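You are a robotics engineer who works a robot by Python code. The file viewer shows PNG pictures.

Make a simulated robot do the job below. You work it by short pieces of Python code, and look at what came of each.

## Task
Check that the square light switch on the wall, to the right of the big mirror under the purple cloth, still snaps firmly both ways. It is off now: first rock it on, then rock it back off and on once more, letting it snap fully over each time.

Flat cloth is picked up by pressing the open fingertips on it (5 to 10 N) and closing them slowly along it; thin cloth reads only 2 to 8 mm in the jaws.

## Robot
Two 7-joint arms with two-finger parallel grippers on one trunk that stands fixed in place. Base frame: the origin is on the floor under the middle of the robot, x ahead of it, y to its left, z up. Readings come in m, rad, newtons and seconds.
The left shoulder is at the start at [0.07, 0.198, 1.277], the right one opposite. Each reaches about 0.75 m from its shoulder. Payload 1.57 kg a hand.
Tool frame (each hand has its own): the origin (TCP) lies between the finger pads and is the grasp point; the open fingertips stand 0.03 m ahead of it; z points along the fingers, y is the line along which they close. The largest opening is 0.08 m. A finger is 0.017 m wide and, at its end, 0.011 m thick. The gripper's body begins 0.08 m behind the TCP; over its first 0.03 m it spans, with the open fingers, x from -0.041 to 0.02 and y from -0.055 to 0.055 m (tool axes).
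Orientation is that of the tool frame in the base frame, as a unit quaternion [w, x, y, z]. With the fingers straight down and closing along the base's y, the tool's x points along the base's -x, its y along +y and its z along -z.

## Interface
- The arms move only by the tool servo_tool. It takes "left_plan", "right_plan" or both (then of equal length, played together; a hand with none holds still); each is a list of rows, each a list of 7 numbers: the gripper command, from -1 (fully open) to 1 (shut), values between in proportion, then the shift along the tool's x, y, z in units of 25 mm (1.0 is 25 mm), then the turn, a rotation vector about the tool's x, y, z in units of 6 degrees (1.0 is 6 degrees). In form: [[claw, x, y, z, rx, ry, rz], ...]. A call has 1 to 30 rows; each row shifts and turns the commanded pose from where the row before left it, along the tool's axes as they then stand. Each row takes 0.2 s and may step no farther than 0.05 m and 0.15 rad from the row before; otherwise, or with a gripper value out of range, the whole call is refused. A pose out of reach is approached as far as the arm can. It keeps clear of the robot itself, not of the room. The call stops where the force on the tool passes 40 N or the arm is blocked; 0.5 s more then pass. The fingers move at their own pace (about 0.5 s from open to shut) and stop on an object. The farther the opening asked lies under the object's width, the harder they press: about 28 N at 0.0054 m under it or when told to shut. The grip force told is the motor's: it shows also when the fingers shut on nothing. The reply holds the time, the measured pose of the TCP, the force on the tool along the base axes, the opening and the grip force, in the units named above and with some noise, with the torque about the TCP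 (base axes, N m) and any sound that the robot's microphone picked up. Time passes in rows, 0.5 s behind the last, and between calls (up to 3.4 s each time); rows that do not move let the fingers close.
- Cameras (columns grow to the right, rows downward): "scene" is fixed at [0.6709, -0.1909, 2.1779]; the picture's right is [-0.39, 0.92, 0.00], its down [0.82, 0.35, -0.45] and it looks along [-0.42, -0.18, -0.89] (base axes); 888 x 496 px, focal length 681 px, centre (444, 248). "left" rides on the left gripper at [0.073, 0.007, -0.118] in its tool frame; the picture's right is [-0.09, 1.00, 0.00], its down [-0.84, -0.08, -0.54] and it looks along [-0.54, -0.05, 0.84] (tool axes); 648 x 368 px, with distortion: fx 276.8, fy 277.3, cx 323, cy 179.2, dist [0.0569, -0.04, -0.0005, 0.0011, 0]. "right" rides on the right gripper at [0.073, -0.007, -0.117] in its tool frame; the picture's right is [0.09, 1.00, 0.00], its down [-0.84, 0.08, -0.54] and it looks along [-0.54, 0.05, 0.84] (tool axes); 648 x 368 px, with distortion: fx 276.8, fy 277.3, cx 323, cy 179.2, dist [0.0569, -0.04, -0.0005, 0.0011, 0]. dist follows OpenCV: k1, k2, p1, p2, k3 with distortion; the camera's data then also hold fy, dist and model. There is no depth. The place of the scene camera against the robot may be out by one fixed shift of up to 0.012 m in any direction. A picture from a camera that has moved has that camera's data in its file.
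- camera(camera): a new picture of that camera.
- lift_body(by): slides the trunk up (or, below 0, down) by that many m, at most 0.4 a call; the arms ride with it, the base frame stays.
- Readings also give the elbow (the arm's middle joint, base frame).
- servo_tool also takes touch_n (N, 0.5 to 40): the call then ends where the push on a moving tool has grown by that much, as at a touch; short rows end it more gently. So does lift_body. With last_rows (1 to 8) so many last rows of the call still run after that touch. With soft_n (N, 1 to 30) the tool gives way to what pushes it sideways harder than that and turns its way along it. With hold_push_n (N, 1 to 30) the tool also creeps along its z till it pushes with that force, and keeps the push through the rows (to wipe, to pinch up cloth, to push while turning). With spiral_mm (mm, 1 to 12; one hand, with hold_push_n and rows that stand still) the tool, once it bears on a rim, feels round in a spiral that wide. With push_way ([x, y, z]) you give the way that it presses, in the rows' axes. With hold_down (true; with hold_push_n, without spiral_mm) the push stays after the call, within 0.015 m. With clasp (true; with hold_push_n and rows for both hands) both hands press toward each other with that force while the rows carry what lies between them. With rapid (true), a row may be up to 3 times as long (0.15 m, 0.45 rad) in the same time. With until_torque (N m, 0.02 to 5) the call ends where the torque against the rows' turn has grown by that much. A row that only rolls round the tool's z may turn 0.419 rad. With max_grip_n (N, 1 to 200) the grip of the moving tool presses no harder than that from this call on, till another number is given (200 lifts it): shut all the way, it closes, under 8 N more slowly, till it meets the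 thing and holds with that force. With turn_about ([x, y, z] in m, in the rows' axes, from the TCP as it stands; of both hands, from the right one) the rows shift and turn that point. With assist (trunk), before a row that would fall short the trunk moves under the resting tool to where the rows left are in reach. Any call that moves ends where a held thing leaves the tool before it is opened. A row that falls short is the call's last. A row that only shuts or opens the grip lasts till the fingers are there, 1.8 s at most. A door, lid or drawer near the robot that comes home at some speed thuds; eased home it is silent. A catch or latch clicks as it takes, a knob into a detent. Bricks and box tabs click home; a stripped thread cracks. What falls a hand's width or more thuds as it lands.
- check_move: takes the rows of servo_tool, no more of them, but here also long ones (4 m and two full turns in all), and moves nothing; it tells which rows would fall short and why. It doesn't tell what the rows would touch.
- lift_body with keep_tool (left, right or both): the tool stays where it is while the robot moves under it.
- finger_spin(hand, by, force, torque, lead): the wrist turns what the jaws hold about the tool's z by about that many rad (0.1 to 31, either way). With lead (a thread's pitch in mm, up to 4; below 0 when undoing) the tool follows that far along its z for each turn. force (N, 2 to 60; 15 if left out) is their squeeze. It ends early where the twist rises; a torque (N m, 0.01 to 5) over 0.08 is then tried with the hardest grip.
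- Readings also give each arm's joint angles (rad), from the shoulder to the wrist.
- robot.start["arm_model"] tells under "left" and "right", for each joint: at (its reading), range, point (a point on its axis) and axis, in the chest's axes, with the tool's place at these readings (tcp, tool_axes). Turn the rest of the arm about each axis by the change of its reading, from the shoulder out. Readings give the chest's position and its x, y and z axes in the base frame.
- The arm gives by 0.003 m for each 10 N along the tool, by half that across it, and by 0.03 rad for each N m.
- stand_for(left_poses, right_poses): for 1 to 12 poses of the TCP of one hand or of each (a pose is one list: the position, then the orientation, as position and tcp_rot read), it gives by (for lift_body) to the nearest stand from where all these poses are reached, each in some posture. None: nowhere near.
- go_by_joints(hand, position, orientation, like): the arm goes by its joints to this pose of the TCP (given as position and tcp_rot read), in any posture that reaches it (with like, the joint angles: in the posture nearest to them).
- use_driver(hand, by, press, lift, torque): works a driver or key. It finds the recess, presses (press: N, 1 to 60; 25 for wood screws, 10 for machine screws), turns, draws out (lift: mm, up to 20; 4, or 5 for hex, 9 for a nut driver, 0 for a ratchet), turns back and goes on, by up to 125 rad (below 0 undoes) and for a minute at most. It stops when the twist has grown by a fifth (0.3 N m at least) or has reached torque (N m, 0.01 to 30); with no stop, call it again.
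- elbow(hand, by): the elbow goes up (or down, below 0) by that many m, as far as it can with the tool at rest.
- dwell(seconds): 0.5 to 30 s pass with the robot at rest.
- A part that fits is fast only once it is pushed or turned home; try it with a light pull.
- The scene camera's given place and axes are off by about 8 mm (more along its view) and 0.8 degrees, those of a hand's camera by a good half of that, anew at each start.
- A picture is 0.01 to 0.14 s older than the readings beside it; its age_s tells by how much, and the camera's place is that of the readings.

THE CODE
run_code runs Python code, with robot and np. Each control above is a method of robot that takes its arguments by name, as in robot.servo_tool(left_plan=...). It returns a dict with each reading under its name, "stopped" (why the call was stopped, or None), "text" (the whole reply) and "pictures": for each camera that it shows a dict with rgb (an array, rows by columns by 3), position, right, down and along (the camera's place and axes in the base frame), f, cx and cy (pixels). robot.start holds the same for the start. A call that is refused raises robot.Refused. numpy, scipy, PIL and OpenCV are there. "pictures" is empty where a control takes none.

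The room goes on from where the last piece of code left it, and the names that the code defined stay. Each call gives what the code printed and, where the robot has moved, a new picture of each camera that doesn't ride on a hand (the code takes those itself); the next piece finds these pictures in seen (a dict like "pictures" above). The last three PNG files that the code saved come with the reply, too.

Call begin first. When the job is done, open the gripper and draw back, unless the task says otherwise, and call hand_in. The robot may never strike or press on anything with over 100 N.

Request:
begin()

```text
The code runs in /workdir/runs/start0.
clock: 0.0
left_position: [0.3303, -0.0031, 1.4477]
left_tcp_rot: [0.0, 0.0, 1.0, 0.0]
left_ft_force: [0.4, -0.3, 0.9]
left_ft_torque: [0.02, 0.01, 0.01]
left_width: 0.0802
left_grip_force: 0.1
left_joint angles: [2.833, 0.054, -1.885, 1.058, 2.794, -2.011, 1.089]
left_elbow: [0.1535, 0.1858, 1.5129]
right_position: [0.2965, -0.4177, 1.4474]
right_tcp_rot: [-0.001, -0.001, 1.0, -0.001]
right_ft_force: [-1.0, -0.6, 0.0]
right_ft_torque: [0.01, 0.01, 0.01]
right_width: 0.0801
right_grip_force: 0.1
right_joint angles: [2.812, -0.098, 1.703, 1.152, 0.379, 2.009, 1.88]
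right_elbow: [0.1555, -0.2035, 1.5134]
trunk travel left (down, up): [-0.85, 0.09]
chest position: [0.0024, -0.0009, 1.2764]
chest axes: [[1.0, 0.0004, -0.0017], [-0.0004, 1.0, 0.001], [0.0017, -0.001, 1.0]]
at 0 s; pictures: scene
```

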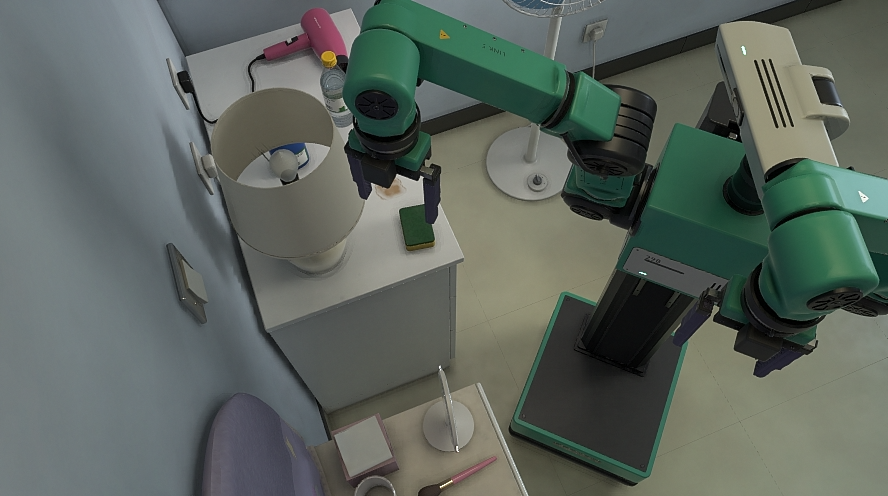

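```python
from PIL import Image
import numpy as np, cv2
print(robot.start.keys())
print(robot.start["arm_model"])
s=robot.start["pictures"]["scene"]
print({k:v for k,v in s.items() if k!='rgb'})
Image.fromarray(s['rgb']).resize((1776,992),Image.LANCZOS).save('scene.png')
for h in ['left','right']:
    r=robot.camera(camera=h)
    p=r['pictures'][h]
    print({k:v for k,v in p.items() if k!='rgb'})
    Image.fromarray(p['rgb']).resize((1296,736),Image.LANCZOS).save(h+'.png')
```

```text
dict_keys(['stopped', 'text', 'clock', 'left_position', 'left_tcp_rot', 'left_ft_force', 'left_ft_torque', 'left_width', 'left_grip_force', 'left_joint angles', 'left_elbow', 'right_position', 'right_tcp_rot', 'right_ft_force', 'right_ft_torque', 'right_width', 'right_grip_force', 'right_joint angles', 'right_elbow', 'trunk travel left (down, up)', 'chest position', 'chest axes', 'pictures', 'arm_model'])
{'left': {'at': [2.83215, 0.05428, -1.88478, 1.05784, 2.79514, -2.00975, 1.08891], 'range': [[-1.15192, 2.96706], [-0.40143, 2.56563], [-2.56563, 2.56563], [0.03491, 2.51327], [-2.86234, 2.86234], [-2.00713, 2.00713], [-3.00197, 3.00197]], 'point': [[0.0679, 0.1348, 0.0003], [0.0679, 0.1996, 0.0002], [0.0905, 0.2038, 0.0715], [0.1521, 0.187, 0.2367], [0.1934, 0.1283, 0.2995], [0.3254, -0.0003, 0.3829], [0.3256, -0.0004, 0.3279]], 'axis': [[0.0, -1.0, 0.001], [-0.953, 0.0003, 0.3029], [-0.3025, -0.0552, -0.9516], [0.9013, 0.3081, -0.3044], [-0.4186, 0.8004, -0.4291], [-0.8856, -0.4644, -0.0025], [-0.0043, 0.0028, 1.0]], 'slides': [False, False, False, False, False, False, False], 'tcp': [0.3263, -0.0009, 0.1729], 'tool_axes': [[-1.0, -0.0012, -0.0043], [-0.0011, 1.0, -0.0028], [0.0043, -0.0028, -1.0]]}, 'right': {'at': [2.81138, -0.09826, 1.70414, 1.15139, 0.37926, 2.00957, 1.87902], 'range':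 [[-1.15192, 2.96706], [-0.40143, 2.56563], [-2.56563, 2.56563], [0.03491, 2.51327], [-2.86234, 2.86234], [-2.00713, 2.00713], [-3.00197, 3.00197]], 'point': [[0.0679, -0.1323, 0.0005], [0.0679, -0.1971, 0.0006], [0.0919, -0.1897, 0.0712], [0.1525, -0.1998, 0.2373], [0.1839, -0.2646, 0.2998], [0.2917, -0.414, 0.3832], [0.2919, -0.4142, 0.3282]], 'axis': [[0.0, -1.0, 0.001], [0.9465, -0.0003, -0.3226], [0.321, 0.0991, 0.9419], [0.9339, 0.1319, -0.3322], [0.2743, -0.8605, 0.4293], [0.9524, 0.3047, 0.0023], [0.0037, -0.004, -1.0]], 'slides': [False, False, False, False, False, False, False], 'tcp': [0.2925, -0.4148, 0.1732], 'tool_axes': [[-1.0, -0.0014, -0.0037], [-0.0014, 1.0, -0.004], [0.0037, -0.004, -1.0]]}}
{'position': array([ 0.6709, -0.1909,  2.1779]), 'right': array([-0.3913,  0.9203,  0.    ]), 'down': array([ 0.8203,  0.3488, -0.4533]), 'along': array([-0.4171, -0.1774, -0.8914]), 'f': 681.4, 'cx': 444.0, 'cy': 248.0, 'age_s': 0.034}
{'position': array([0.258 , 0.0029, 1.5656]), 'right': array([0.0901, 0.9959, 0.001 ]), 'down': array([ 0.8362, -0.0762,  0.5431]), 'along': array([ 0.541 , -0.0481, -0.8397]), 'f': 276.8, 'cx': 323.0, 'cy': 179.2, 'fy': 277.3, 'dist': array([ 0.0569, -0.04  , -0.0005,  0.0011,  0.    ]), 'model': 'radial', 'age_s': 0.046}
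{'position': array([ 0.2236, -0.4231,  1.5644]), 'right': array([-0.0938,  0.9956, -0.0012]), 'down': array([0.8368, 0.0795, 0.5418]), 'along': array([ 0.5395,  0.0498, -0.8405]), 'f': 276.8, 'cx': 323.0, 'cy': 179.2, 'fy': 277.3, 'dist': array([ 0.0569, -0.04  , -0.0005,  0.0011,  0.    ]), 'model': 'radial', 'age_s': 0.017}
at 0 s; pictures: scene.png, left.png, right.png
```

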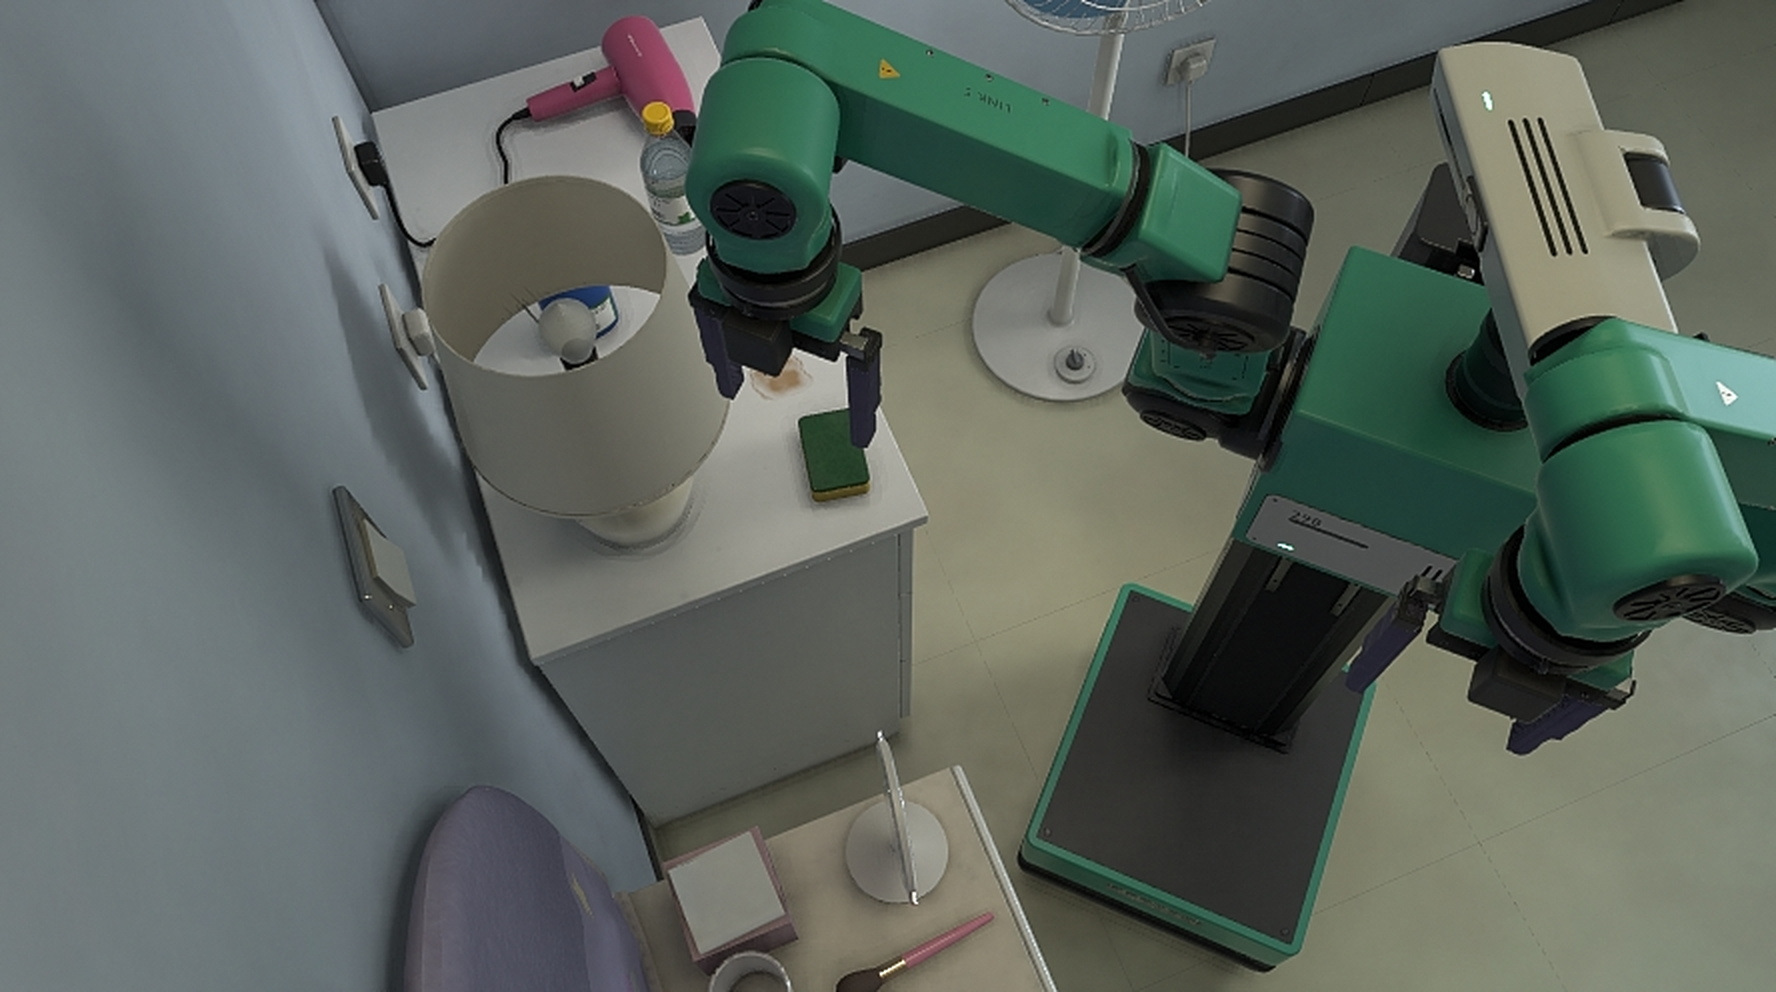

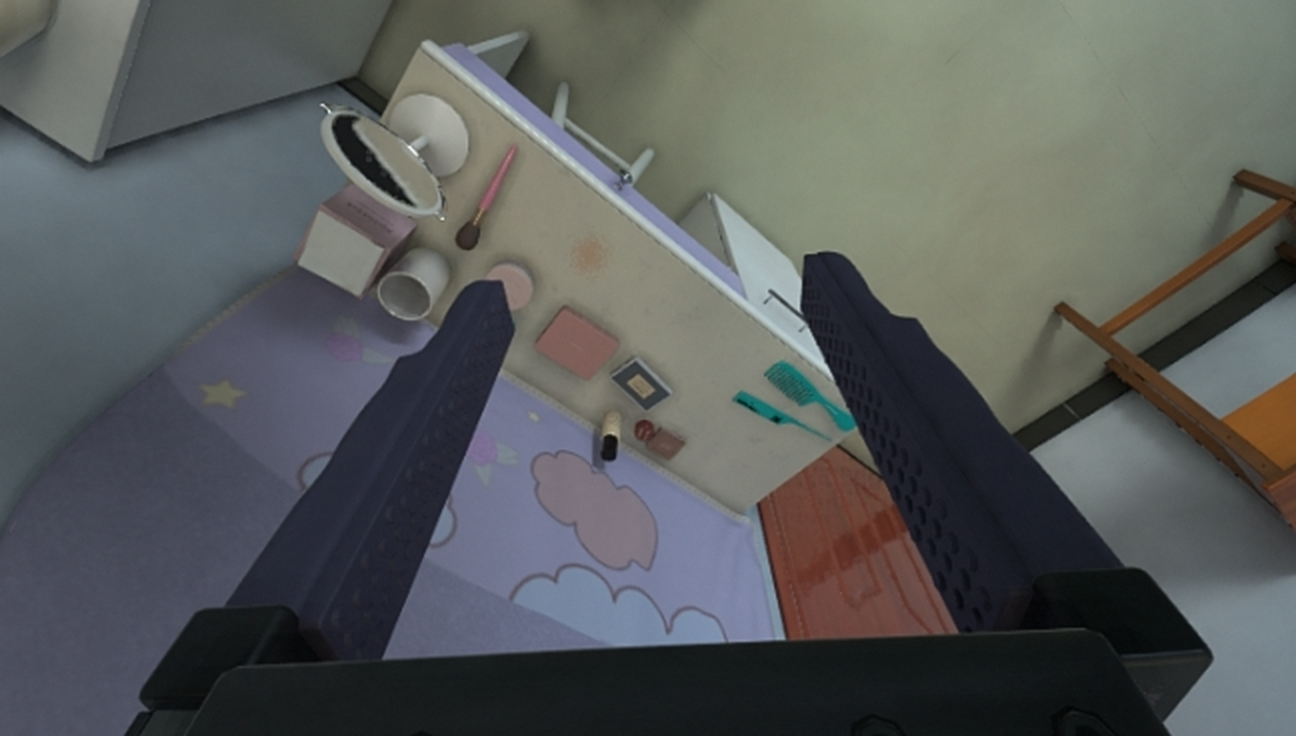

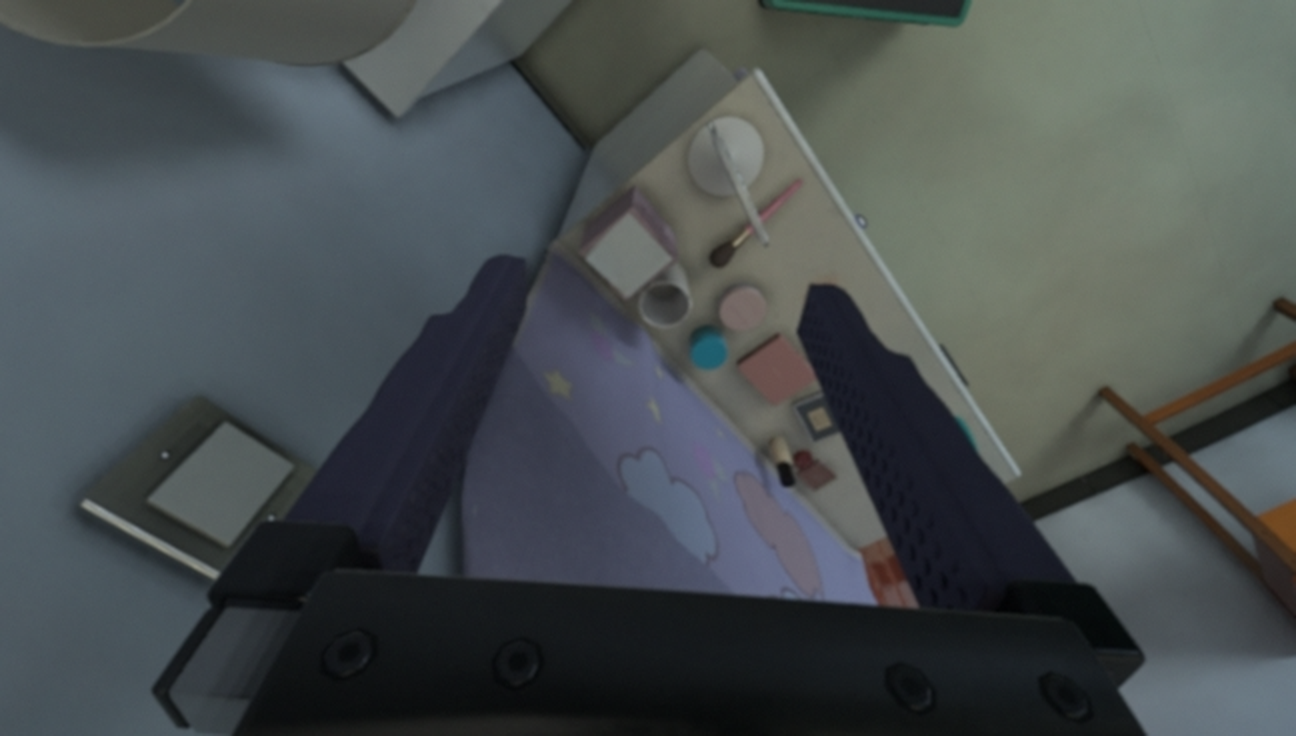

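```python
from scipy.spatial.transform import Rotation as Rot
def crop(p,x0,y0,x1,y1,k,name,gain=1.0):
    im=Image.fromarray(np.clip(p['rgb'][y0:y1,x0:x1].astype(float)*gain,0,255).astype(np.uint8)).resize(((x1-x0)*k,(y1-y0)*k),Image.BICUBIC)
    from PIL import ImageDraw
    d=ImageDraw.Draw(im)
    for x in range((x0+9)//10*10,x1,10):
        d.line([((x-x0+0.5)*k,0),((x-x0+0.5)*k,8)],fill=(255,255,0)); d.text(((x-x0+0.5)*k+2,8),str(x),fill=(255,255,0))
    for y in range((y0+9)//10*10,y1,10):
        d.line([(0,(y-y0+0.5)*k),(8,(y-y0+0.5)*k)],fill=(255,255,0)); d.text((10,(y-y0+0.5)*k-5),str(y),fill=(255,255,0))
    im.save(name)
def ray(p,u,v):
    if 'dist' in p:
        K=np.array([[p['f'],0,p['cx']],[0,p['fy'],p['cy']],[0,0,1]])
        x,y=cv2.undistortPoints(np.array([[[u,v]]],float),K,np.array(p['dist']))[0,0]
    else:
        x,y=(u-p['cx'])/p['f'],(v-p['cy'])/p['f']
    d=p['along']+x*p['right']+y*p['down']
    return np.array(p['position']),d/np.linalg.norm(d)
def proj(p,X):
    d=np.array(X)-p['position']
    c=np.array([d@p['right'],d@p['down'],d@p['along']])
    if 'dist' in p:
        K=np.array([[p['f'],0,p['cx']],[0,p['fy'],p['cy']],[0,0,1]])
        return cv2.projectPoints(c[None],np.zeros(3),np.zeros(3),K,np.array(p['dist']))[0][0,0]
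    return np.array([p['cx']+p['f']*c[0]/c[2],p['cy']+p['f']*c[1]/c[2]])
def tri(rays):
    A=np.zeros((3,3));b=np.zeros(3)
    for o,d in rays:
        M=np.eye(3)-np.outer(d,d);A+=M;b+=M@o
    X=np.linalg.solve(A,b)
    return X,[np.linalg.norm(np.cross(X-o,d)) for o,d in rays]
S0=s
R0=robot.camera(camera='right')['pictures']['right']
L0=robot.camera(camera='left')['pictures']['left']
crop(S0,150,230,230,335,9,'a.png',1.5)
crop(R0,30,185,170,300,8,'b.png',1.5)
```

```text
at 0 s; pictures: a.png, b.png
```

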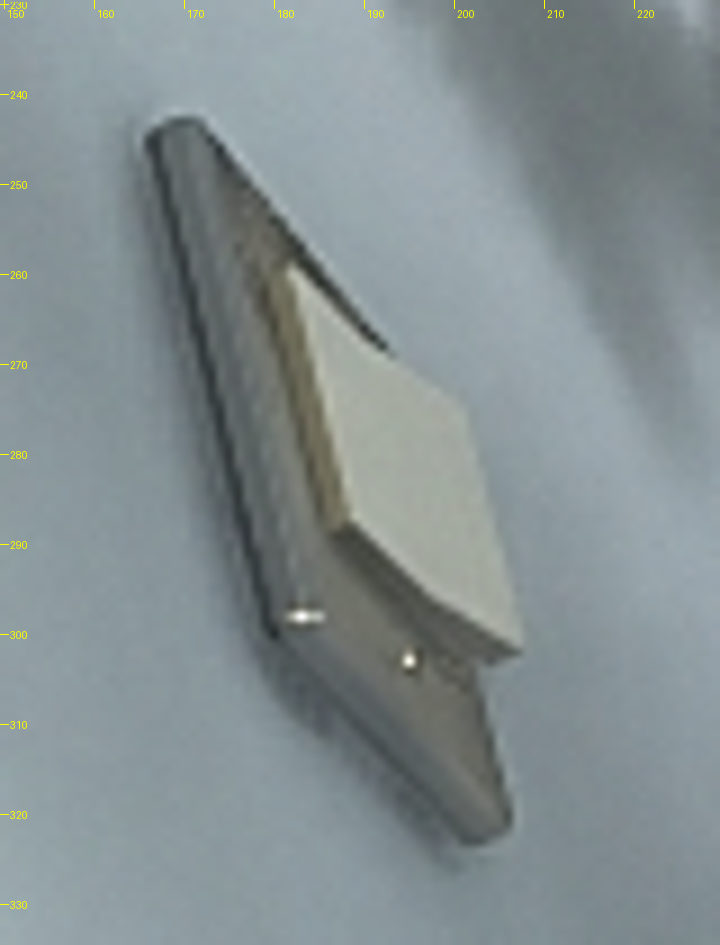

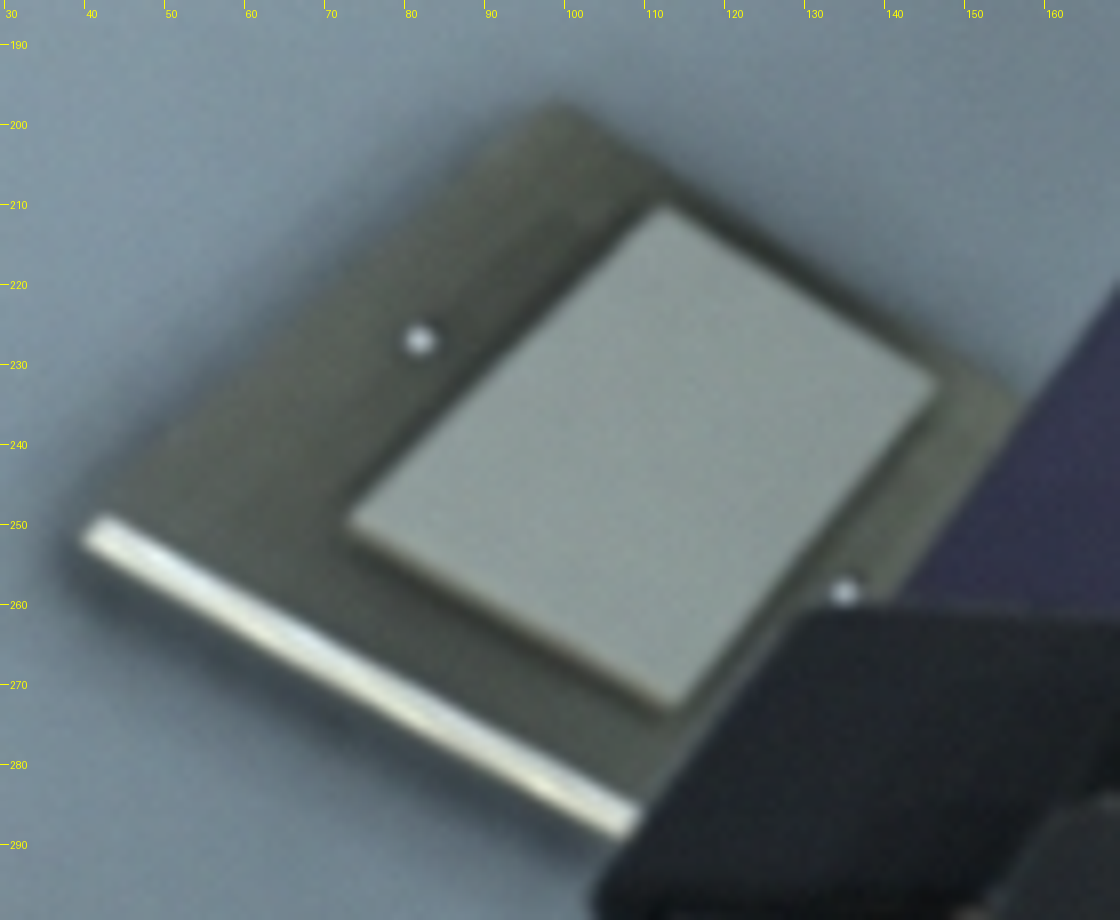

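```python
pts={'TR':((182,259),(73,249.5)),'TL':((188.5,287),(113.5,272)),'BR':((201.5,275),(112.5,210)),'BL':((207.5,302),(146.5,232)),'scrL':((195,303),(135,258.5)),'plTR':((171,243),(42,249)),
 'cabcorner':((267,331),(198,58))}
P={}
for k,(a,b) in pts.items():
    X,e=tri([ray(S0,*a),ray(R0,*b)]);P[k]=X;print(k,X.round(4),np.round(e,4))
X,e=tri([ray(S0,267,331),ray(R0,198,58),ray(L0,47,80)]);print(X,e)
X,e=tri([ray(S0,440,368),ray(R0,356,63),ray(L0,162,53)]);print('mirror pivot',X,e)
X,e=tri([ray(S0,478,384),ray(R0,378,35),ray(L0,213,21)]);print('table corner',X,e)
X,e=tri([ray(S0,326,412),ray(R0,256,30),ray(L0,178,39)]);print('floor corner',X,e)
```

```text
TR [ 0.4483 -0.6515  1.3763] [0.0075 0.0075]
TL [ 0.4783 -0.6219  1.3764] [0.0073 0.0073]
BR [ 0.4428 -0.6451  1.3223] [0.0072 0.0072]
BL [ 0.4735 -0.6157  1.3225] [0.0072 0.0072]
scrL [ 0.4875 -0.6166  1.3501] [0.0067 0.0067]
plTR [ 0.4383 -0.6699  1.3872] [0.0087 0.0087]
cabcorner [ 0.3701 -0.7096  0.8552] [0.0036 0.0036]
[ 0.3699262  -0.71614292  0.83261519] [np.float64(0.007487296028186522), np.float64(0.004740467427400557), np.float64(0.004820228433372805)]
mirror pivot [ 0.32718275 -0.34334467  0.93117987] [np.float64(0.004536517505032995), np.float64(0.004112898326779329), np.float64(0.003973927728520115)]
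table corner [ 0.28431076 -0.27671679  0.76946613] [np.float64(0.005483752317935953), np.float64(0.005156816546610762), np.float64(0.004698117225663591)]
floor corner [ 0.36563821 -0.71713903  0.07462219] [np.float64(0.014655130299547564), np.float64(0.017204713009797756), np.float64(0.015395723580434395)]
at 0 s; pictures: none, as the robot has not moved
```

```python
def onz(p,u,v,z):
    o,d=ray(p,u,v);return o+d*(z-o[2])/d[2]
for z in [0.83,0.85]:
    print('lamp base',onz(S0,320,245,z).round(3), 'cab corners',onz(S0,267,331,z).round(3),onz(S0,463,260,z).round(3),onz(S0,186,57,z).round(3))
for z in [1.15,1.2,1.25,1.3,1.35]:
    a=[onz(S0,*q,z) for q in [(211,140),(334,135),(275,88),(270,188)]]
    print(z,np.mean(a,0).round(3),np.linalg.norm(a[0]-a[1]).round(3))
def quat(R):
    q=Rot.from_matrix(R).as_quat();return [q[3],q[0],q[1],q[2]]
def mat(q):
    return Rot.from_quat([q[1],q[2],q[3],q[0]]).as_matrix()
AM=robot.start['arm_model']
def fk(hand,q,chest_p=None,chest_R=None):
    m=AM[hand]
    if chest_p is None: chest_p=np.array(robot.start['chest position'])
    if chest_R is None: chest_R=np.array(robot.start['chest axes']).T
    R=np.eye(3);t=np.zeros(3);pts=[]
    for i in range(7):
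        p=np.array(m['point'][i]);a=np.array(m['axis'][i]);a=a/np.linalg.norm(a)
        pts.append(R@p+t)
        Ri=Rot.from_rotvec(a*(q[i]-m['at'][i])).as_matrix()
        t=R@(p-Ri@p)+t;R=R@Ri
    tcp=R@np.array(m['tcp'])+t
    Rt=R@np.array(m['tool_axes']).T
    return chest_R@tcp+chest_p,chest_R@Rt,np.array(pts)@chest_R.T+chest_p
print(fk('right',robot.start['right_joint angles']))
C=np.array([0.461,-0.634,1.35]);n=np.array([0.70,-0.714,0]);n/=np.linalg.norm(n)
up=np.array([0,0,1.])
def frame(z,x):
    z=z/np.linalg.norm(z);x=x-z*(x@z);x/=np.linalg.norm(x);return np.c_[x,np.cross(z,x),z]
for nm,x in [('cam up',up),('cam down',-up),('cam left',np.cross(up,n)),('cam right',-np.cross(up,n))]:
    R=frame(n,x)
    poses=[list(C-n*d)+quat(R) for d in [0.15,0.08,0.02]]
    try:
        r=robot.stand_for(right_poses=poses);print(nm,r['text'])
    except Exception as e: print(nm,e)
```

```text
lamp base [ 0.141 -0.716  0.83 ] cab corners [ 0.364 -0.723  0.83 ] [ 0.051 -0.409  0.83 ] [-0.209 -1.291  0.83 ]
lamp base [ 0.149 -0.708  0.85 ] cab corners [ 0.369 -0.716  0.85 ] [ 0.06  -0.406  0.85 ] [-0.196 -1.274  0.85 ]
1.15 [ 0.102 -0.777  1.15 ] 0.226
1.2 [ 0.129 -0.748  1.2  ] 0.215
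1.25 [ 0.157 -0.72   1.25 ] 0.204
1.3 [ 0.185 -0.691  1.3  ] 0.193
1.35 [ 0.212 -0.663  1.35 ] 0.182
(array([ 0.29492458, -0.41612244,  1.448732  ]), array([[-1.00000574e+00,  6.47939452e-04,  2.59792211e-03],
       [ 6.56202589e-04,  1.00000435e+00, -3.16797952e-03],
       [-2.60519125e-03, -3.16178795e-03, -1.00000840e+00]]), array([[ 0.07035377, -0.13317334,  1.27665227],
       [ 0.07037984, -0.19797344,  1.27668747],
       [ 0.09445377, -0.19065385,  1.34727081],
       [ 0.15520681, -0.200946  ,  1.51330344],
       [ 0.18661005, -0.26586673,  1.57567667],
       [ 0.29435595, -0.41549712,  1.65873375],
       [ 0.29449536, -0.41565135,  1.60373331]]))
cam up by: 0.0
cam down by: 0.0
cam left by: 0.0
cam right by: 0.0
at 0 s; pictures: scene
```

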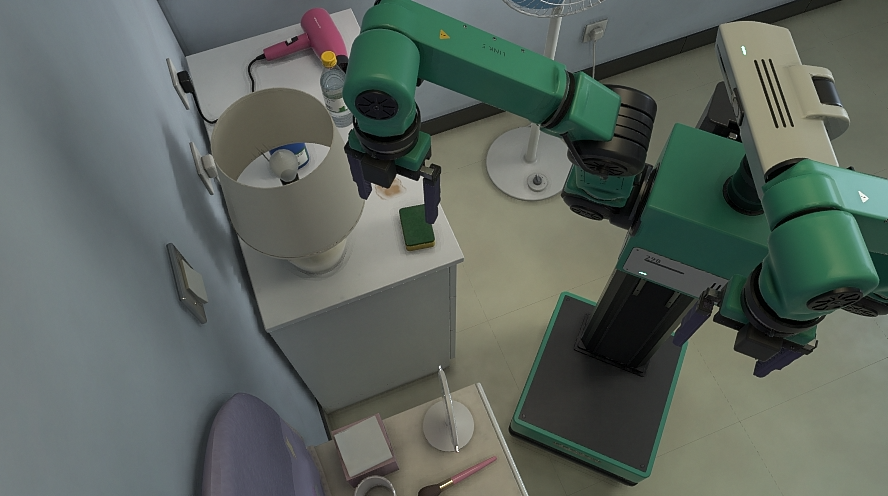

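```python
def rows_to(p0,R0_,p1,R1,claw,step=0.02,ang=0.09,n=None):
    p0=np.array(p0,float);p1=np.array(p1,float)
    rv=Rot.from_matrix(R0_.T@R1).as_rotvec()
    if n is None: n=max(1,int(np.ceil(max(np.linalg.norm(p1-p0)/step,np.linalg.norm(rv)/ang))))
    rows=[];R=R0_.copy()
    for i in range(n):
        d=R.T@((p1-p0)/n)
        rows.append([claw]+list(d/0.025)+list(rv/n/np.radians(6)))
        R=R@Rot.from_rotvec(rv/n).as_matrix()
    return [[float(v) for v in r] for r in rows]
st=robot.start
p0=np.array(st['right_position']);Rr=mat(st['right_tcp_rot'])
for nm,x in [('cam up',up),('cam down',-up),('cam left',np.cross(up,n)),('cam right',-np.cross(up,n))]:
    R=frame(n,x)
    rows=rows_to(p0,Rr,C-n*0.14,R,-1,ang=0.11)
    print(nm,len(rows))
    try:
        r=robot.check_move(right_plan=rows);print(r['text'])
    except Exception as e: print(nm,e)
```

```text
cam up 24
right hand would fall short: row 9, 10, 11, 12, 13, 14, 15, 16, 17, 18, 19, 20, 21, 22, 23, 24 (row 9: the arm would meet the robot's body; short by 0.007 m and 0.105 rad; another posture of the arm reaches the last pose; with assist the robot looks for a place from which the rows are in reach)
cam down 16
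right hand would fall short: row 6, 7, 8, 9, 10, 11, 12, 13, 14, 15, 16 (row 6: the arm would meet the robot's body; short by 0.005 m and 0.052 rad; another posture of the arm reaches the last pose; with assist the robot looks for a place from which the rows are in reach)
cam left 24
right hand would fall short: row 23, 24 (row 23: joint 4, 5 at its end (1 is at the shoulder); short by 0.003 m and 0.052 rad; another posture of the arm reaches the last pose; with assist the robot looks for a place from which the rows are in reach)
cam right 16
right hand would fall short: row 5, 6, 7, 8, 9, 10, 11, 12, 13, 14, 15, 16 (row 5: the arm would meet the robot's body; short by 0.01 m and 0.105 rad; another posture of the arm reaches the last pose; with assist the robot looks for a place from which the rows are in reach)
at 0 s; pictures: scene
```

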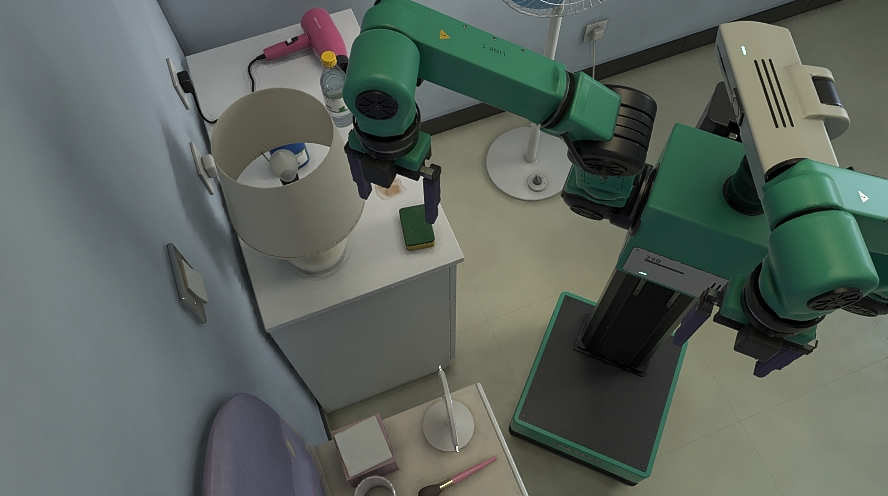

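```python
from scipy.optimize import least_squares
rng_=np.array(AM['right']['range'])
q0=np.array(st['right_joint angles'])
def ik(p,R,seed,w=0.002):
    def f(q):
        t,Rt,_=fk('right',q)
        return np.r_[t-p,0.2*Rot.from_matrix(R.T@Rt).as_rotvec(),w*(q-seed)]
    r=least_squares(f,np.clip(seed,rng_[:,0]+0.06,rng_[:,1]-0.06),bounds=(rng_[:,0]+0.05,rng_[:,1]-0.05),max_nfev=60)
    return r.x,np.linalg.norm(r.fun[:6])
def pathinfo(qa,qb):
    wall=1;lamp=1;zmin=9
    for s_ in np.linspace(0,1,25):
        t,Rt,pts=fk('right',qa+(qb-qa)*s_)
        ex=[t+Rt@np.array(v) for v in [(0,0.05,0.03),(0,-0.05,0.03),(0.09,0,-0.118)]]
        allp=np.vstack([pts[3:],ex,t])
        wall=min(wall,((C-allp)@n).min())
        dl=np.hypot(np.maximum(np.linalg.norm(allp[:,:2]-[0.15,-0.72],axis=1)-0.125,0),np.maximum(allp[:,2]-1.26,0))
        lamp=min(lamp,dl.min());zmin=min(zmin,allp[:,2].min())
    return round(wall,3),round(lamp,3),round(zmin,3)
rs=np.random.RandomState(0)
sols={}
for nm,x in [('cam up',up),('cam down',-up),('cam left',np.cross(up,n))]:
    R=frame(n,x);out=[]
    for i in range(25):
        seed=q0+rs.randn(7)*(0.0 if i==0 else 1.0)
        q,e=ik(C-n*0.13,R,seed)
        if e<1e-3: out.append(q)
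    out.sort(key=lambda q:np.abs(q-q0).sum())
    sols[nm]=out
    print(nm)
    for q in out[:12]:
        print(q.round(2),'elbow',fk('right',q)[2][3].round(2),pathinfo(q0,q))
```

```text
cam up
[ 2.82 -0.26  1.89  2.27 -0.58 -0.82  0.85] elbow [ 0.16 -0.16  1.51] (np.float64(0.061), np.float64(0.083), np.float64(1.342))
[ 2.73 -0.31  1.84  2.27 -0.59 -0.84  0.95] elbow [ 0.18 -0.15  1.5 ] (np.float64(0.061), np.float64(0.089), np.float64(1.346))
[ 2.63 -0.35  1.78  2.26 -0.6  -0.87  1.06] elbow [ 0.2  -0.14  1.49] (np.float64(0.061), np.float64(0.095), np.float64(1.35))
[ 2.83 -0.26  1.89  2.27 -0.58 -0.81  0.83] elbow [ 0.15 -0.16  1.51] (np.float64(0.061), np.float64(0.082), np.float64(1.341))
[ 2.92 -0.21  1.94  2.27 -0.56 -0.79  0.72] elbow [ 0.14 -0.17  1.52] (np.float64(0.061), np.float64(0.075), np.float64(1.335))
[ 2.92 -0.21  1.94  2.27 -0.56 -0.79  0.72] elbow [ 0.14 -0.17  1.52] (np.float64(0.061), np.float64(0.075), np.float64(1.335))
[ 2.92 -0.21  1.94  2.27 -0.56 -0.79  0.72] elbow [ 0.14 -0.17  1.52] (np.float64(0.061), np.float64(0.075), np.float64(1.335))
[ 2.92 -0.21  1.94  2.27 -0.56 -0.79  0.72] elbow [ 0.14 -0.17  1.52] (np.float64(0.061), np.float64(0.075), np.float64(1.335))
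[ 2.92 -0.21  1.94  2.27 -0.56 -0.79  0.72] elbow [ 0.14 -0.17  1.52] (np.float64(0.061), np.float64(0.075), np.float64(1.335))
[ 2.92 -0.2   1.93  2.27 -0.56 -0.79  0.72] elbow [ 0.14 -0.17  1.52] (np.float64(0.061), np.float64(0.075), np.float64(1.335))
[ 2.92 -0.2   1.94  2.27 -0.56 -0.79  0.72] elbow [ 0.14 -0.17  1.52] (np.float64(0.061), np.float64(0.075), np.float64(1.335))
[ 2.92 -0.21  1.94  2.27 -0.56 -0.79  0.72] elbow [ 0.14 -0.17  1.52] (np.float64(0.061), np.float64(0.075), np.float64(1.335))
cam down
[ 1.12 -0.21  0.8   2.31 -0.39 -1.28 -0.75] elbow [ 0.3  -0.17  1.19] (np.float64(0.08), np.float64(0.094), np.float64(1.187))
cam left
[ 2.68 -0.33  1.81  2.26 -0.6  -0.86 -0.56] elbow [ 0.19 -0.14  1.49] (np.float64(0.072), np.float64(0.107), np.float64(1.3))
[ 2.92 -0.21  1.94  2.27 -0.56 -0.79 -0.85] elbow [ 0.14 -0.17  1.52] (np.float64(0.078), np.float64(0.095), np.float64(1.3))
at 0 s; pictures: none, as the robot has not moved
```

```python
def ik_el(p,R,seed,el):
    def f(q):
        t,Rt,pts=fk('right',q)
        return np.r_[t-p,0.2*Rot.from_matrix(R.T@Rt).as_rotvec(),0.02*(pts[3]-el)]
    r=least_squares(f,np.clip(seed,rng_[:,0]+0.06,rng_[:,1]-0.06),bounds=(rng_[:,0]+0.03,rng_[:,1]-0.03),max_nfev=80)
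    return r.x,np.linalg.norm(r.fun[:6])
sh=np.array([0.07,-0.198,1.277]);rightv=-np.cross(up,n)
for nm,x in [('cam up',up),('cam down',-up)]:
  R=frame(n,x);print(nm)
  for a in [20,40,60,90,120,150,180]:
    el=sh+n*0.1+0.23*(np.cos(np.radians(a))*up+np.sin(np.radians(a))*rightv)
    found=[]
    for i in range(14):
        seed=rs.uniform(rng_[:,0],rng_[:,1])
        q,e=ik_el(C-n*0.13,R,seed,el)
        if e<1.5e-3 and np.linalg.norm(fk('right',q)[2][3]-el)<0.08 and not any(np.abs(q-g).max()<0.2 for g in found):
            found.append(q)
            print(a,q.round(2),'elbow',fk('right',q)[2][3].round(2),pathinfo(q0,q))
```

```text
cam up
60 [ 0.96  2.45 -1.17  2.39 -0.02 -0.83 -1.1 ] elbow [-0.07 -0.38  1.39] (np.float64(0.093), np.float64(0.025), np.float64(1.27))
60 [ 1.    2.4  -0.76  2.27 -2.56  0.84  1.54] elbow [-0.06 -0.38  1.39] (np.float64(0.1), np.float64(0.077), np.float64(1.302))
90 [-1.12  0.96  1.34  2.41  0.1  -1.06 -1.9 ] elbow [-0.04 -0.42  1.22] (np.float64(0.098), np.float64(0.0), np.float64(1.091))
90 [ 1.66  2.21 -1.56  2.41  0.09 -1.   -1.69] elbow [-0.06 -0.41  1.27] (np.float64(0.1), np.float64(0.054), np.float64(1.265))
90 [ 1.74  2.19 -1.19  2.26 -2.55  1.    1.02] elbow [-0.05 -0.42  1.27] (np.float64(0.1), np.float64(0.096), np.float64(1.266))
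120 [ 2.56  2.23 -1.73  2.28 -2.61  1.14  0.58] elbow [ 0.   -0.41  1.16] (np.float64(0.1), np.float64(0.112), np.float64(1.164))
120 [-0.67  0.91  1.04  2.41  0.08 -1.14 -2.16] elbow [-0.   -0.41  1.16] (np.float64(0.096), np.float64(0.0), np.float64(1.101))
120 [-0.58  0.91  1.41  2.28 -2.61  1.14  0.58] elbow [ 0.   -0.41  1.16] (np.float64(0.1), np.float64(0.034), np.float64(1.103))
120 [ 2.48  2.23 -2.11  2.41  0.08 -1.14 -2.16] elbow [-0.   -0.41  1.16] (np.float64(0.1), np.float64(0.071), np.float64(1.163))
150 [ 2.94  2.36 -1.93  2.29 -2.67  1.22  0.33] elbow [ 0.05 -0.39  1.12] (np.float64(0.1), np.float64(0.115), np.float64(1.119))
150 [-0.    0.67  1.12  2.3  -2.72  1.26  0.16] elbow [ 0.08 -0.37  1.1 ] (np.float64(0.098), np.float64(0.056), np.float64(1.094))
150 [ 2.94  2.37 -2.37  2.4   0.04 -1.23 -2.47] elbow [ 0.06 -0.39  1.11] (np.float64(0.1), np.float64(0.076), np.float64(1.11))
150 [-0.06  0.7   0.71  2.39  0.02 -1.26 -2.59] elbow [ 0.08 -0.37  1.1 ] (np.float64(0.089), np.float64(0.0), np.float64(1.093))
180 [ 0.32  0.43  0.6   2.37 -0.09 -1.33 -2.97] elbow [ 0.16 -0.32  1.07] (np.float64(0.081), np.float64(0.023), np.float64(1.075))
180 [ 0.34  0.42  1.05  2.32 -2.83  1.32 -0.19] elbow [ 0.16 -0.32  1.08] (np.float64(0.095), np.float64(0.095), np.float64(1.076))
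cam down
60 [ 1.    2.4  -0.76  2.27 -2.56  0.83 -1.6 ] elbow [-0.06 -0.38  1.39] (np.float64(0.1), np.float64(0.063), np.float64(1.26))
60 [ 0.96  2.45 -1.17  2.39 -0.02 -0.83  2.04] elbow [-0.07 -0.38  1.39] (np.float64(0.093), np.float64(0.036), np.float64(1.254))
90 [-1.12  0.95  1.34  2.41  0.1  -1.06  1.25] elbow [-0.04 -0.42  1.22] (np.float64(0.099), np.float64(0.0), np.float64(1.091))
90 [ 1.74  2.19 -1.19  2.26 -2.55  1.   -2.12] elbow [-0.05 -0.42  1.27] (np.float64(0.1), np.float64(0.082), np.float64(1.26))
90 [ 1.66  2.21 -1.57  2.41  0.09 -1.    1.46] elbow [-0.06 -0.41  1.27] (np.float64(0.1), np.float64(0.056), np.float64(1.26))
90 [-1.12  0.97  1.76  2.27 -2.56  1.05 -2.27] elbow [-0.04 -0.42  1.23] (np.float64(0.1), np.float64(0.0), np.float64(1.091))
120 [-0.67  0.91  1.04  2.41  0.08 -1.14  0.98] elbow [-0.   -0.41  1.16] (np.float64(0.096), np.float64(0.0), np.float64(1.101))
120 [ 2.56  2.23 -1.73  2.28 -2.61  1.14 -2.56] elbow [ 0.   -0.41  1.16] (np.float64(0.1), np.float64(0.097), np.float64(1.164))
120 [ 2.48  2.23 -2.11  2.41  0.08 -1.14  0.98] elbow [-0.   -0.41  1.16] (np.float64(0.1), np.float64(0.076), np.float64(1.163))
120 [-0.58  0.91  1.41  2.28 -2.61  1.14 -2.56] elbow [ 0.   -0.41  1.16] (np.float64(0.1), np.float64(0.034), np.float64(1.103))
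150 [ 2.94  2.37 -2.37  2.4   0.04 -1.23  0.67] elbow [ 0.06 -0.39  1.11] (np.float64(0.1), np.float64(0.085), np.float64(1.11))
150 [-0.06  0.7   0.71  2.39  0.02 -1.26  0.55] elbow [ 0.08 -0.37  1.1 ] (np.float64(0.092), np.float64(0.0), np.float64(1.093))
150 [ 2.94  2.36 -1.93  2.29 -2.67  1.22 -2.81] elbow [ 0.05 -0.39  1.12] (np.float64(0.1), np.float64(0.101), np.float64(1.119))
180 [ 0.36  0.4   0.6   2.37 -0.1  -1.33  0.13] elbow [ 0.17 -0.31  1.07] (np.float64(0.088), np.float64(0.024), np.float64(1.075))
at 0 s; pictures: none, as the robot has not moved
```

```python
def rows_path(poses,claw):
    rows=[]
    for (pa,Ra),(pb,Rb) in zip(poses[:-1],poses[1:]):
        d=Ra.T@(pb-pa);rv=Rot.from_matrix(Ra.T@Rb).as_rotvec()
        rows.append([float(claw)]+[float(v) for v in d/0.025]+[float(v) for v in rv/np.radians(6)])
    return rows
def about_wrist(pa,Ra,pb,Rb,N,L=0.21):
    wa=pa-L*Ra[:,2];wb=pb-L*Rb[:,2];rv=Rot.from_matrix(Ra.T@Rb).as_rotvec()
    out=[]
    for s_ in np.linspace(0,1,N+1):
        R=Ra@Rot.from_rotvec(rv*s_).as_matrix();out.append((wa+(wb-wa)*s_+L*R[:,2],R))
    return out
def tilt(t,x=up,yaw=0):
    nn=Rot.from_rotvec(up*np.radians(yaw)).apply(n)
    return frame(nn*np.cos(np.radians(t))-up*np.sin(np.radians(t)),x)
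for t in [0,15,30]:
  for d in [0.11,0.09]:
    R=tilt(t);pb=C-R[:,2]*d
    ps=about_wrist(p0,Rr,pb,R,26)
    r=robot.check_move(right_plan=rows_path(ps,-1))
    print(t,d,'minwall',min((C-p-0.03*R_[:,2])@n-0.05*abs(R_[:,1]@n) for p,R_ in ps).round(3),r['text'])
```

```text
0 0.11 minwall 0.068 right hand would fall short: row 18, 19, 20, 21, 22, 23, 24 (row 18: joint 1 at its end (1 is at the shoulder); short by 0.007 m and 0.087 rad; another posture of the arm reaches the last pose; with assist the robot looks for a place from which the rows are in reach)
0 0.09 minwall 0.052 right hand would fall short: row 19 (row 19: joint 1 at its end (1 is at the shoulder); short by 0.007 m and 0.07 rad; another posture of the arm reaches the last pose; with assist the robot looks for a place from which the rows are in reach)
15 0.11 minwall 0.071 right hand would fall short: row 22, 25 (row 22: the arm would meet the robot's body; short by 0.004 m and 0.035 rad; another posture of the arm reaches the last pose; with assist the robot looks for a place from which the rows are in reach)
15 0.09 minwall 0.054 every row is in reach
30 0.11 minwall 0.067 every row is in reach
30 0.09 minwall 0.051 every row is in reach
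at 0 s; pictures: scene
```

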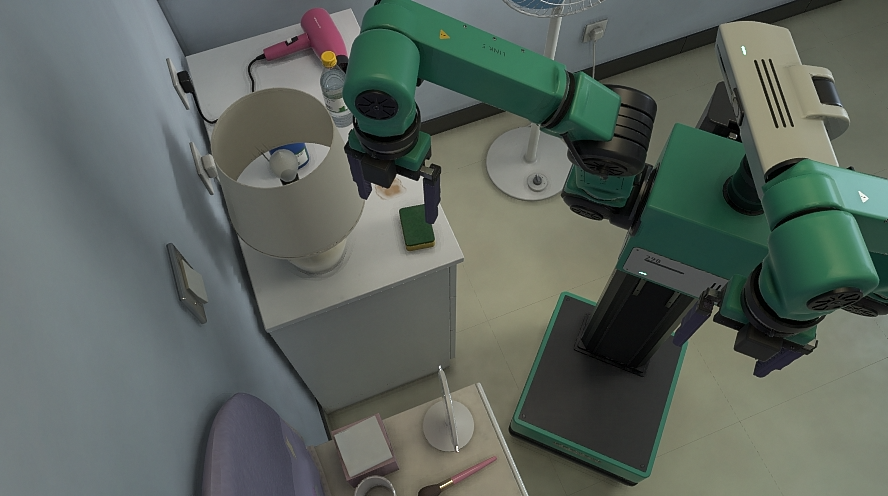

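```python
R=tilt(30);pb=C-R[:,2]*0.11
ps=about_wrist(p0,Rr,pb,R,26)
rows=rows_path(ps,-1)
views=[R0]
def show(r):
    print({k:r[k] for k in r if k.startswith('right') or k in('stopped','clock')})
    ex=[l for l in r['text'].split('\n') if not l.startswith(('left_','right_','chest','trunk','clock'))]
    print(ex)
def snap(name=None):
    p=robot.camera(camera='right')['pictures']['right']
    if name: Image.fromarray(p['rgb']).resize((1296,736),Image.LANCZOS).save(name)
    return p
r=robot.servo_tool(right_plan=rows[:13]);show(r)
R1=snap('a.png')
if r['stopped'] is None:
    r=robot.servo_tool(right_plan=rows[13:]);show(r)
    R2=snap('b.png')
```

```text
{'stopped': None, 'clock': 3.8, 'right_position': [0.2986, -0.5463, 1.4141], 'right_tcp_rot': [-0.119, -0.489, 0.817, -0.282], 'right_ft_force': [-0.3, -0.1, -0.2], 'right_ft_torque': [-0.04, 0.01, -0.01], 'right_width': 0.0801, 'right_grip_force': 0.1, 'right_joint angles': [2.772, -0.239, 1.669, 1.566, 0.372, 1.138, 0.681], 'right_elbow': [0.1607, -0.17, 1.5088], "right joints allow a turn about the tool's z of": [2.793, -3.84]}
["right joints allow a turn about the tool's z of: [2.793, -3.84]"]
{'stopped': None, 'clock': 6.8, 'right_position': [0.3947, -0.5658, 1.4065], 'right_tcp_rot': [0.196, 0.797, -0.337, 0.462], 'right_ft_force': [-0.7, 0.0, -0.5], 'right_ft_torque': [0.02, 0.0, 0.0], 'right_width': 0.0801, 'right_grip_force': 0.0, 'right_joint angles': [2.967, -0.215, 1.991, 1.988, 1.208, 0.45, -1.117], 'right_elbow': [0.1229, -0.1707, 1.5199], "right joints allow a turn about the tool's z of": [4.189, -1.92]}
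["right joints allow a turn about the tool's z of: [4.189, -1.92]"]
at 7 s; pictures: scene, a.png, b.png
```

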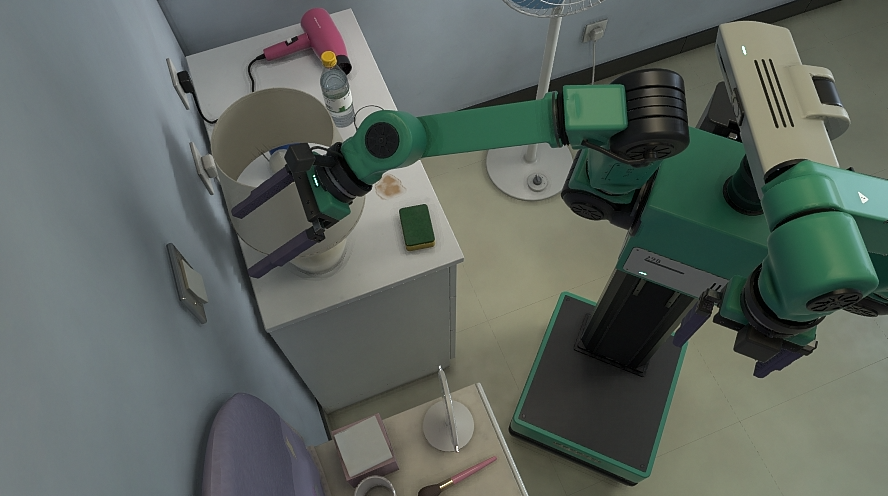

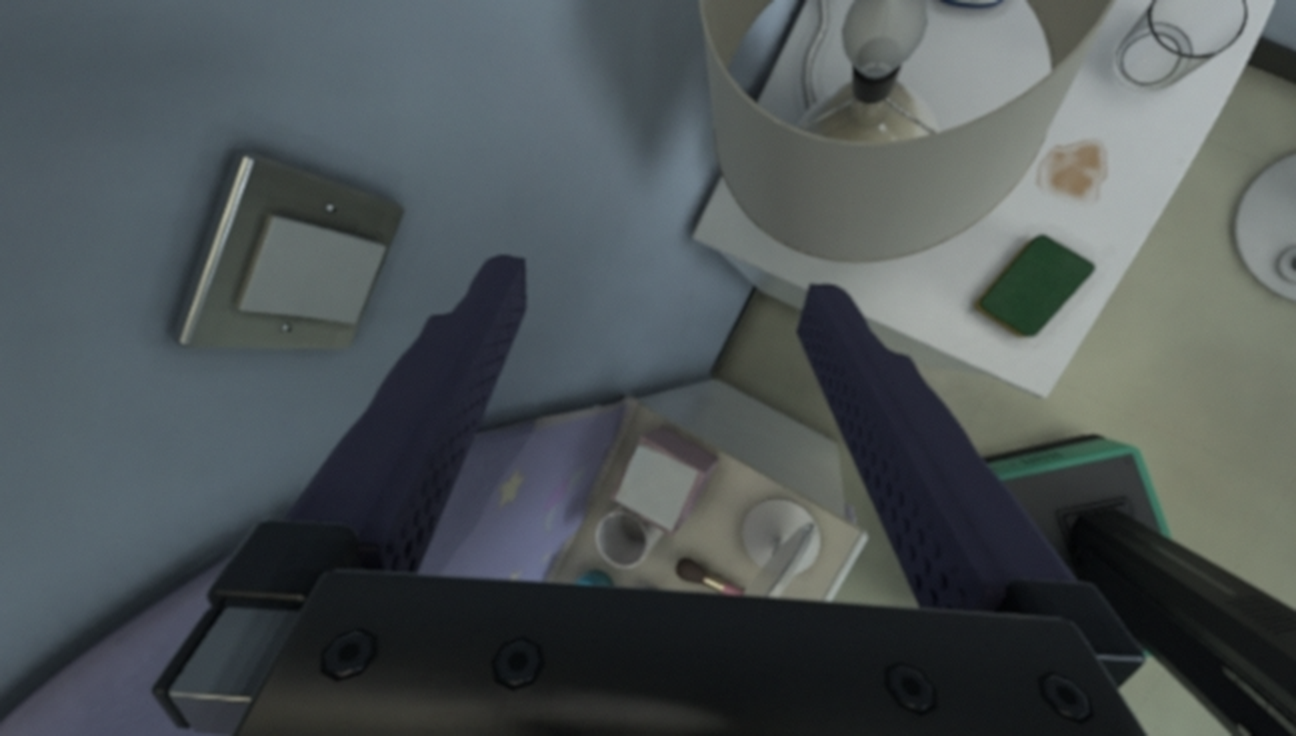

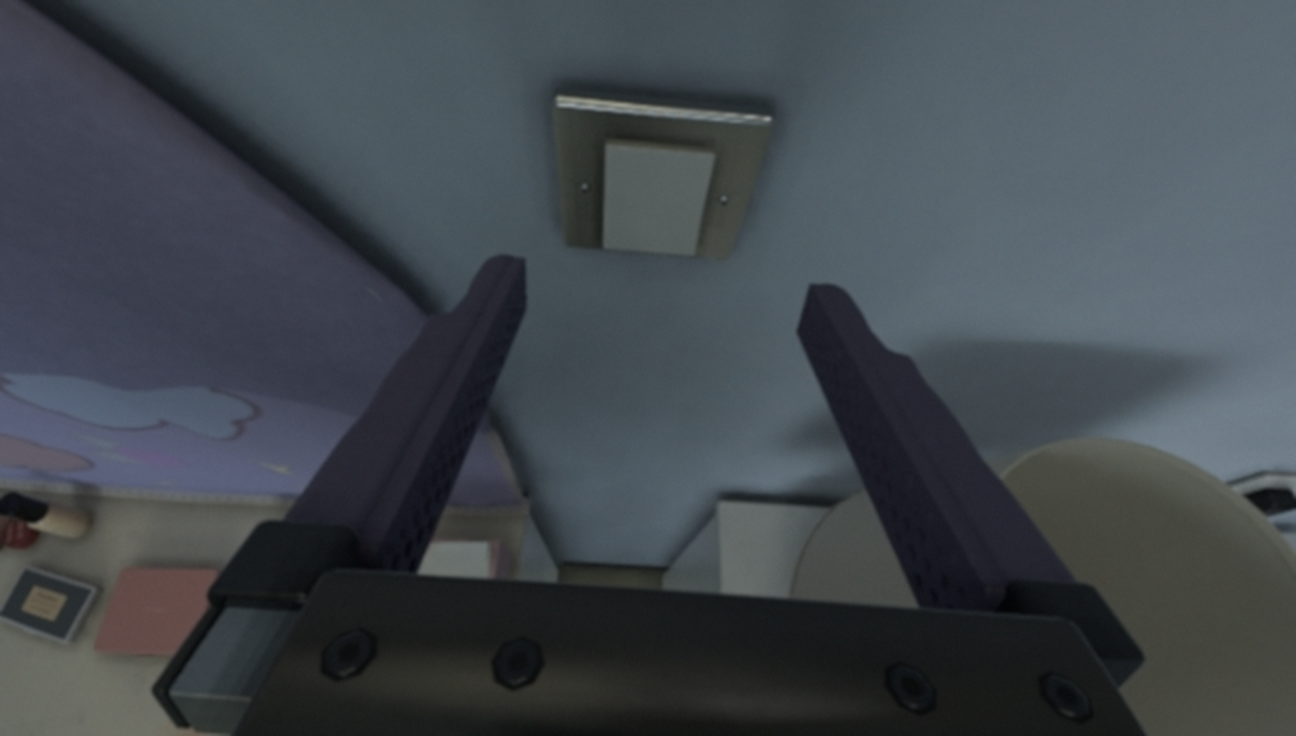

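```python
def pose(r): return np.array(r['right_position']),mat(r['right_tcp_rot'])
crop(R1,80,70,210,185,8,'a.png',1.5)
crop(R2,265,35,400,140,8,'b.png',1.5)
pa,Ra=pose(r)
for t,d in [(0,0.08),(0,0.07),(10,0.08),(10,0.09),(15,0.08)]:
    R=tilt(t);pb=C-R[:,2]*d
    ps=about_wrist(pa,Ra,pb,R,10)
    ps+= [(pb+n*0.005*i,R) for i in range(1,12)]
    print(t,d,robot.check_move(right_plan=rows_path(ps,-1))['text'])
```

```text
0 0.08 right hand would fall short: row 9, 10, 14, 18 (row 9: joint 5 at its end (1 is at the shoulder); short by 0.003 m and 0.035 rad; another posture of the arm reaches the last pose; with assist the robot looks for a place from which the rows are in reach)
0 0.07 right hand would fall short: row 9, 10, 17 (row 9: joint 5 at its end (1 is at the shoulder); short by 0.003 m and 0.035 rad; another posture of the arm reaches the last pose; with assist the robot looks for a place from which the rows are in reach)
10 0.08 every row is in reach
10 0.09 every row is in reach
15 0.08 every row is in reach
at 7 s; pictures: scene, a.png, b.png
```

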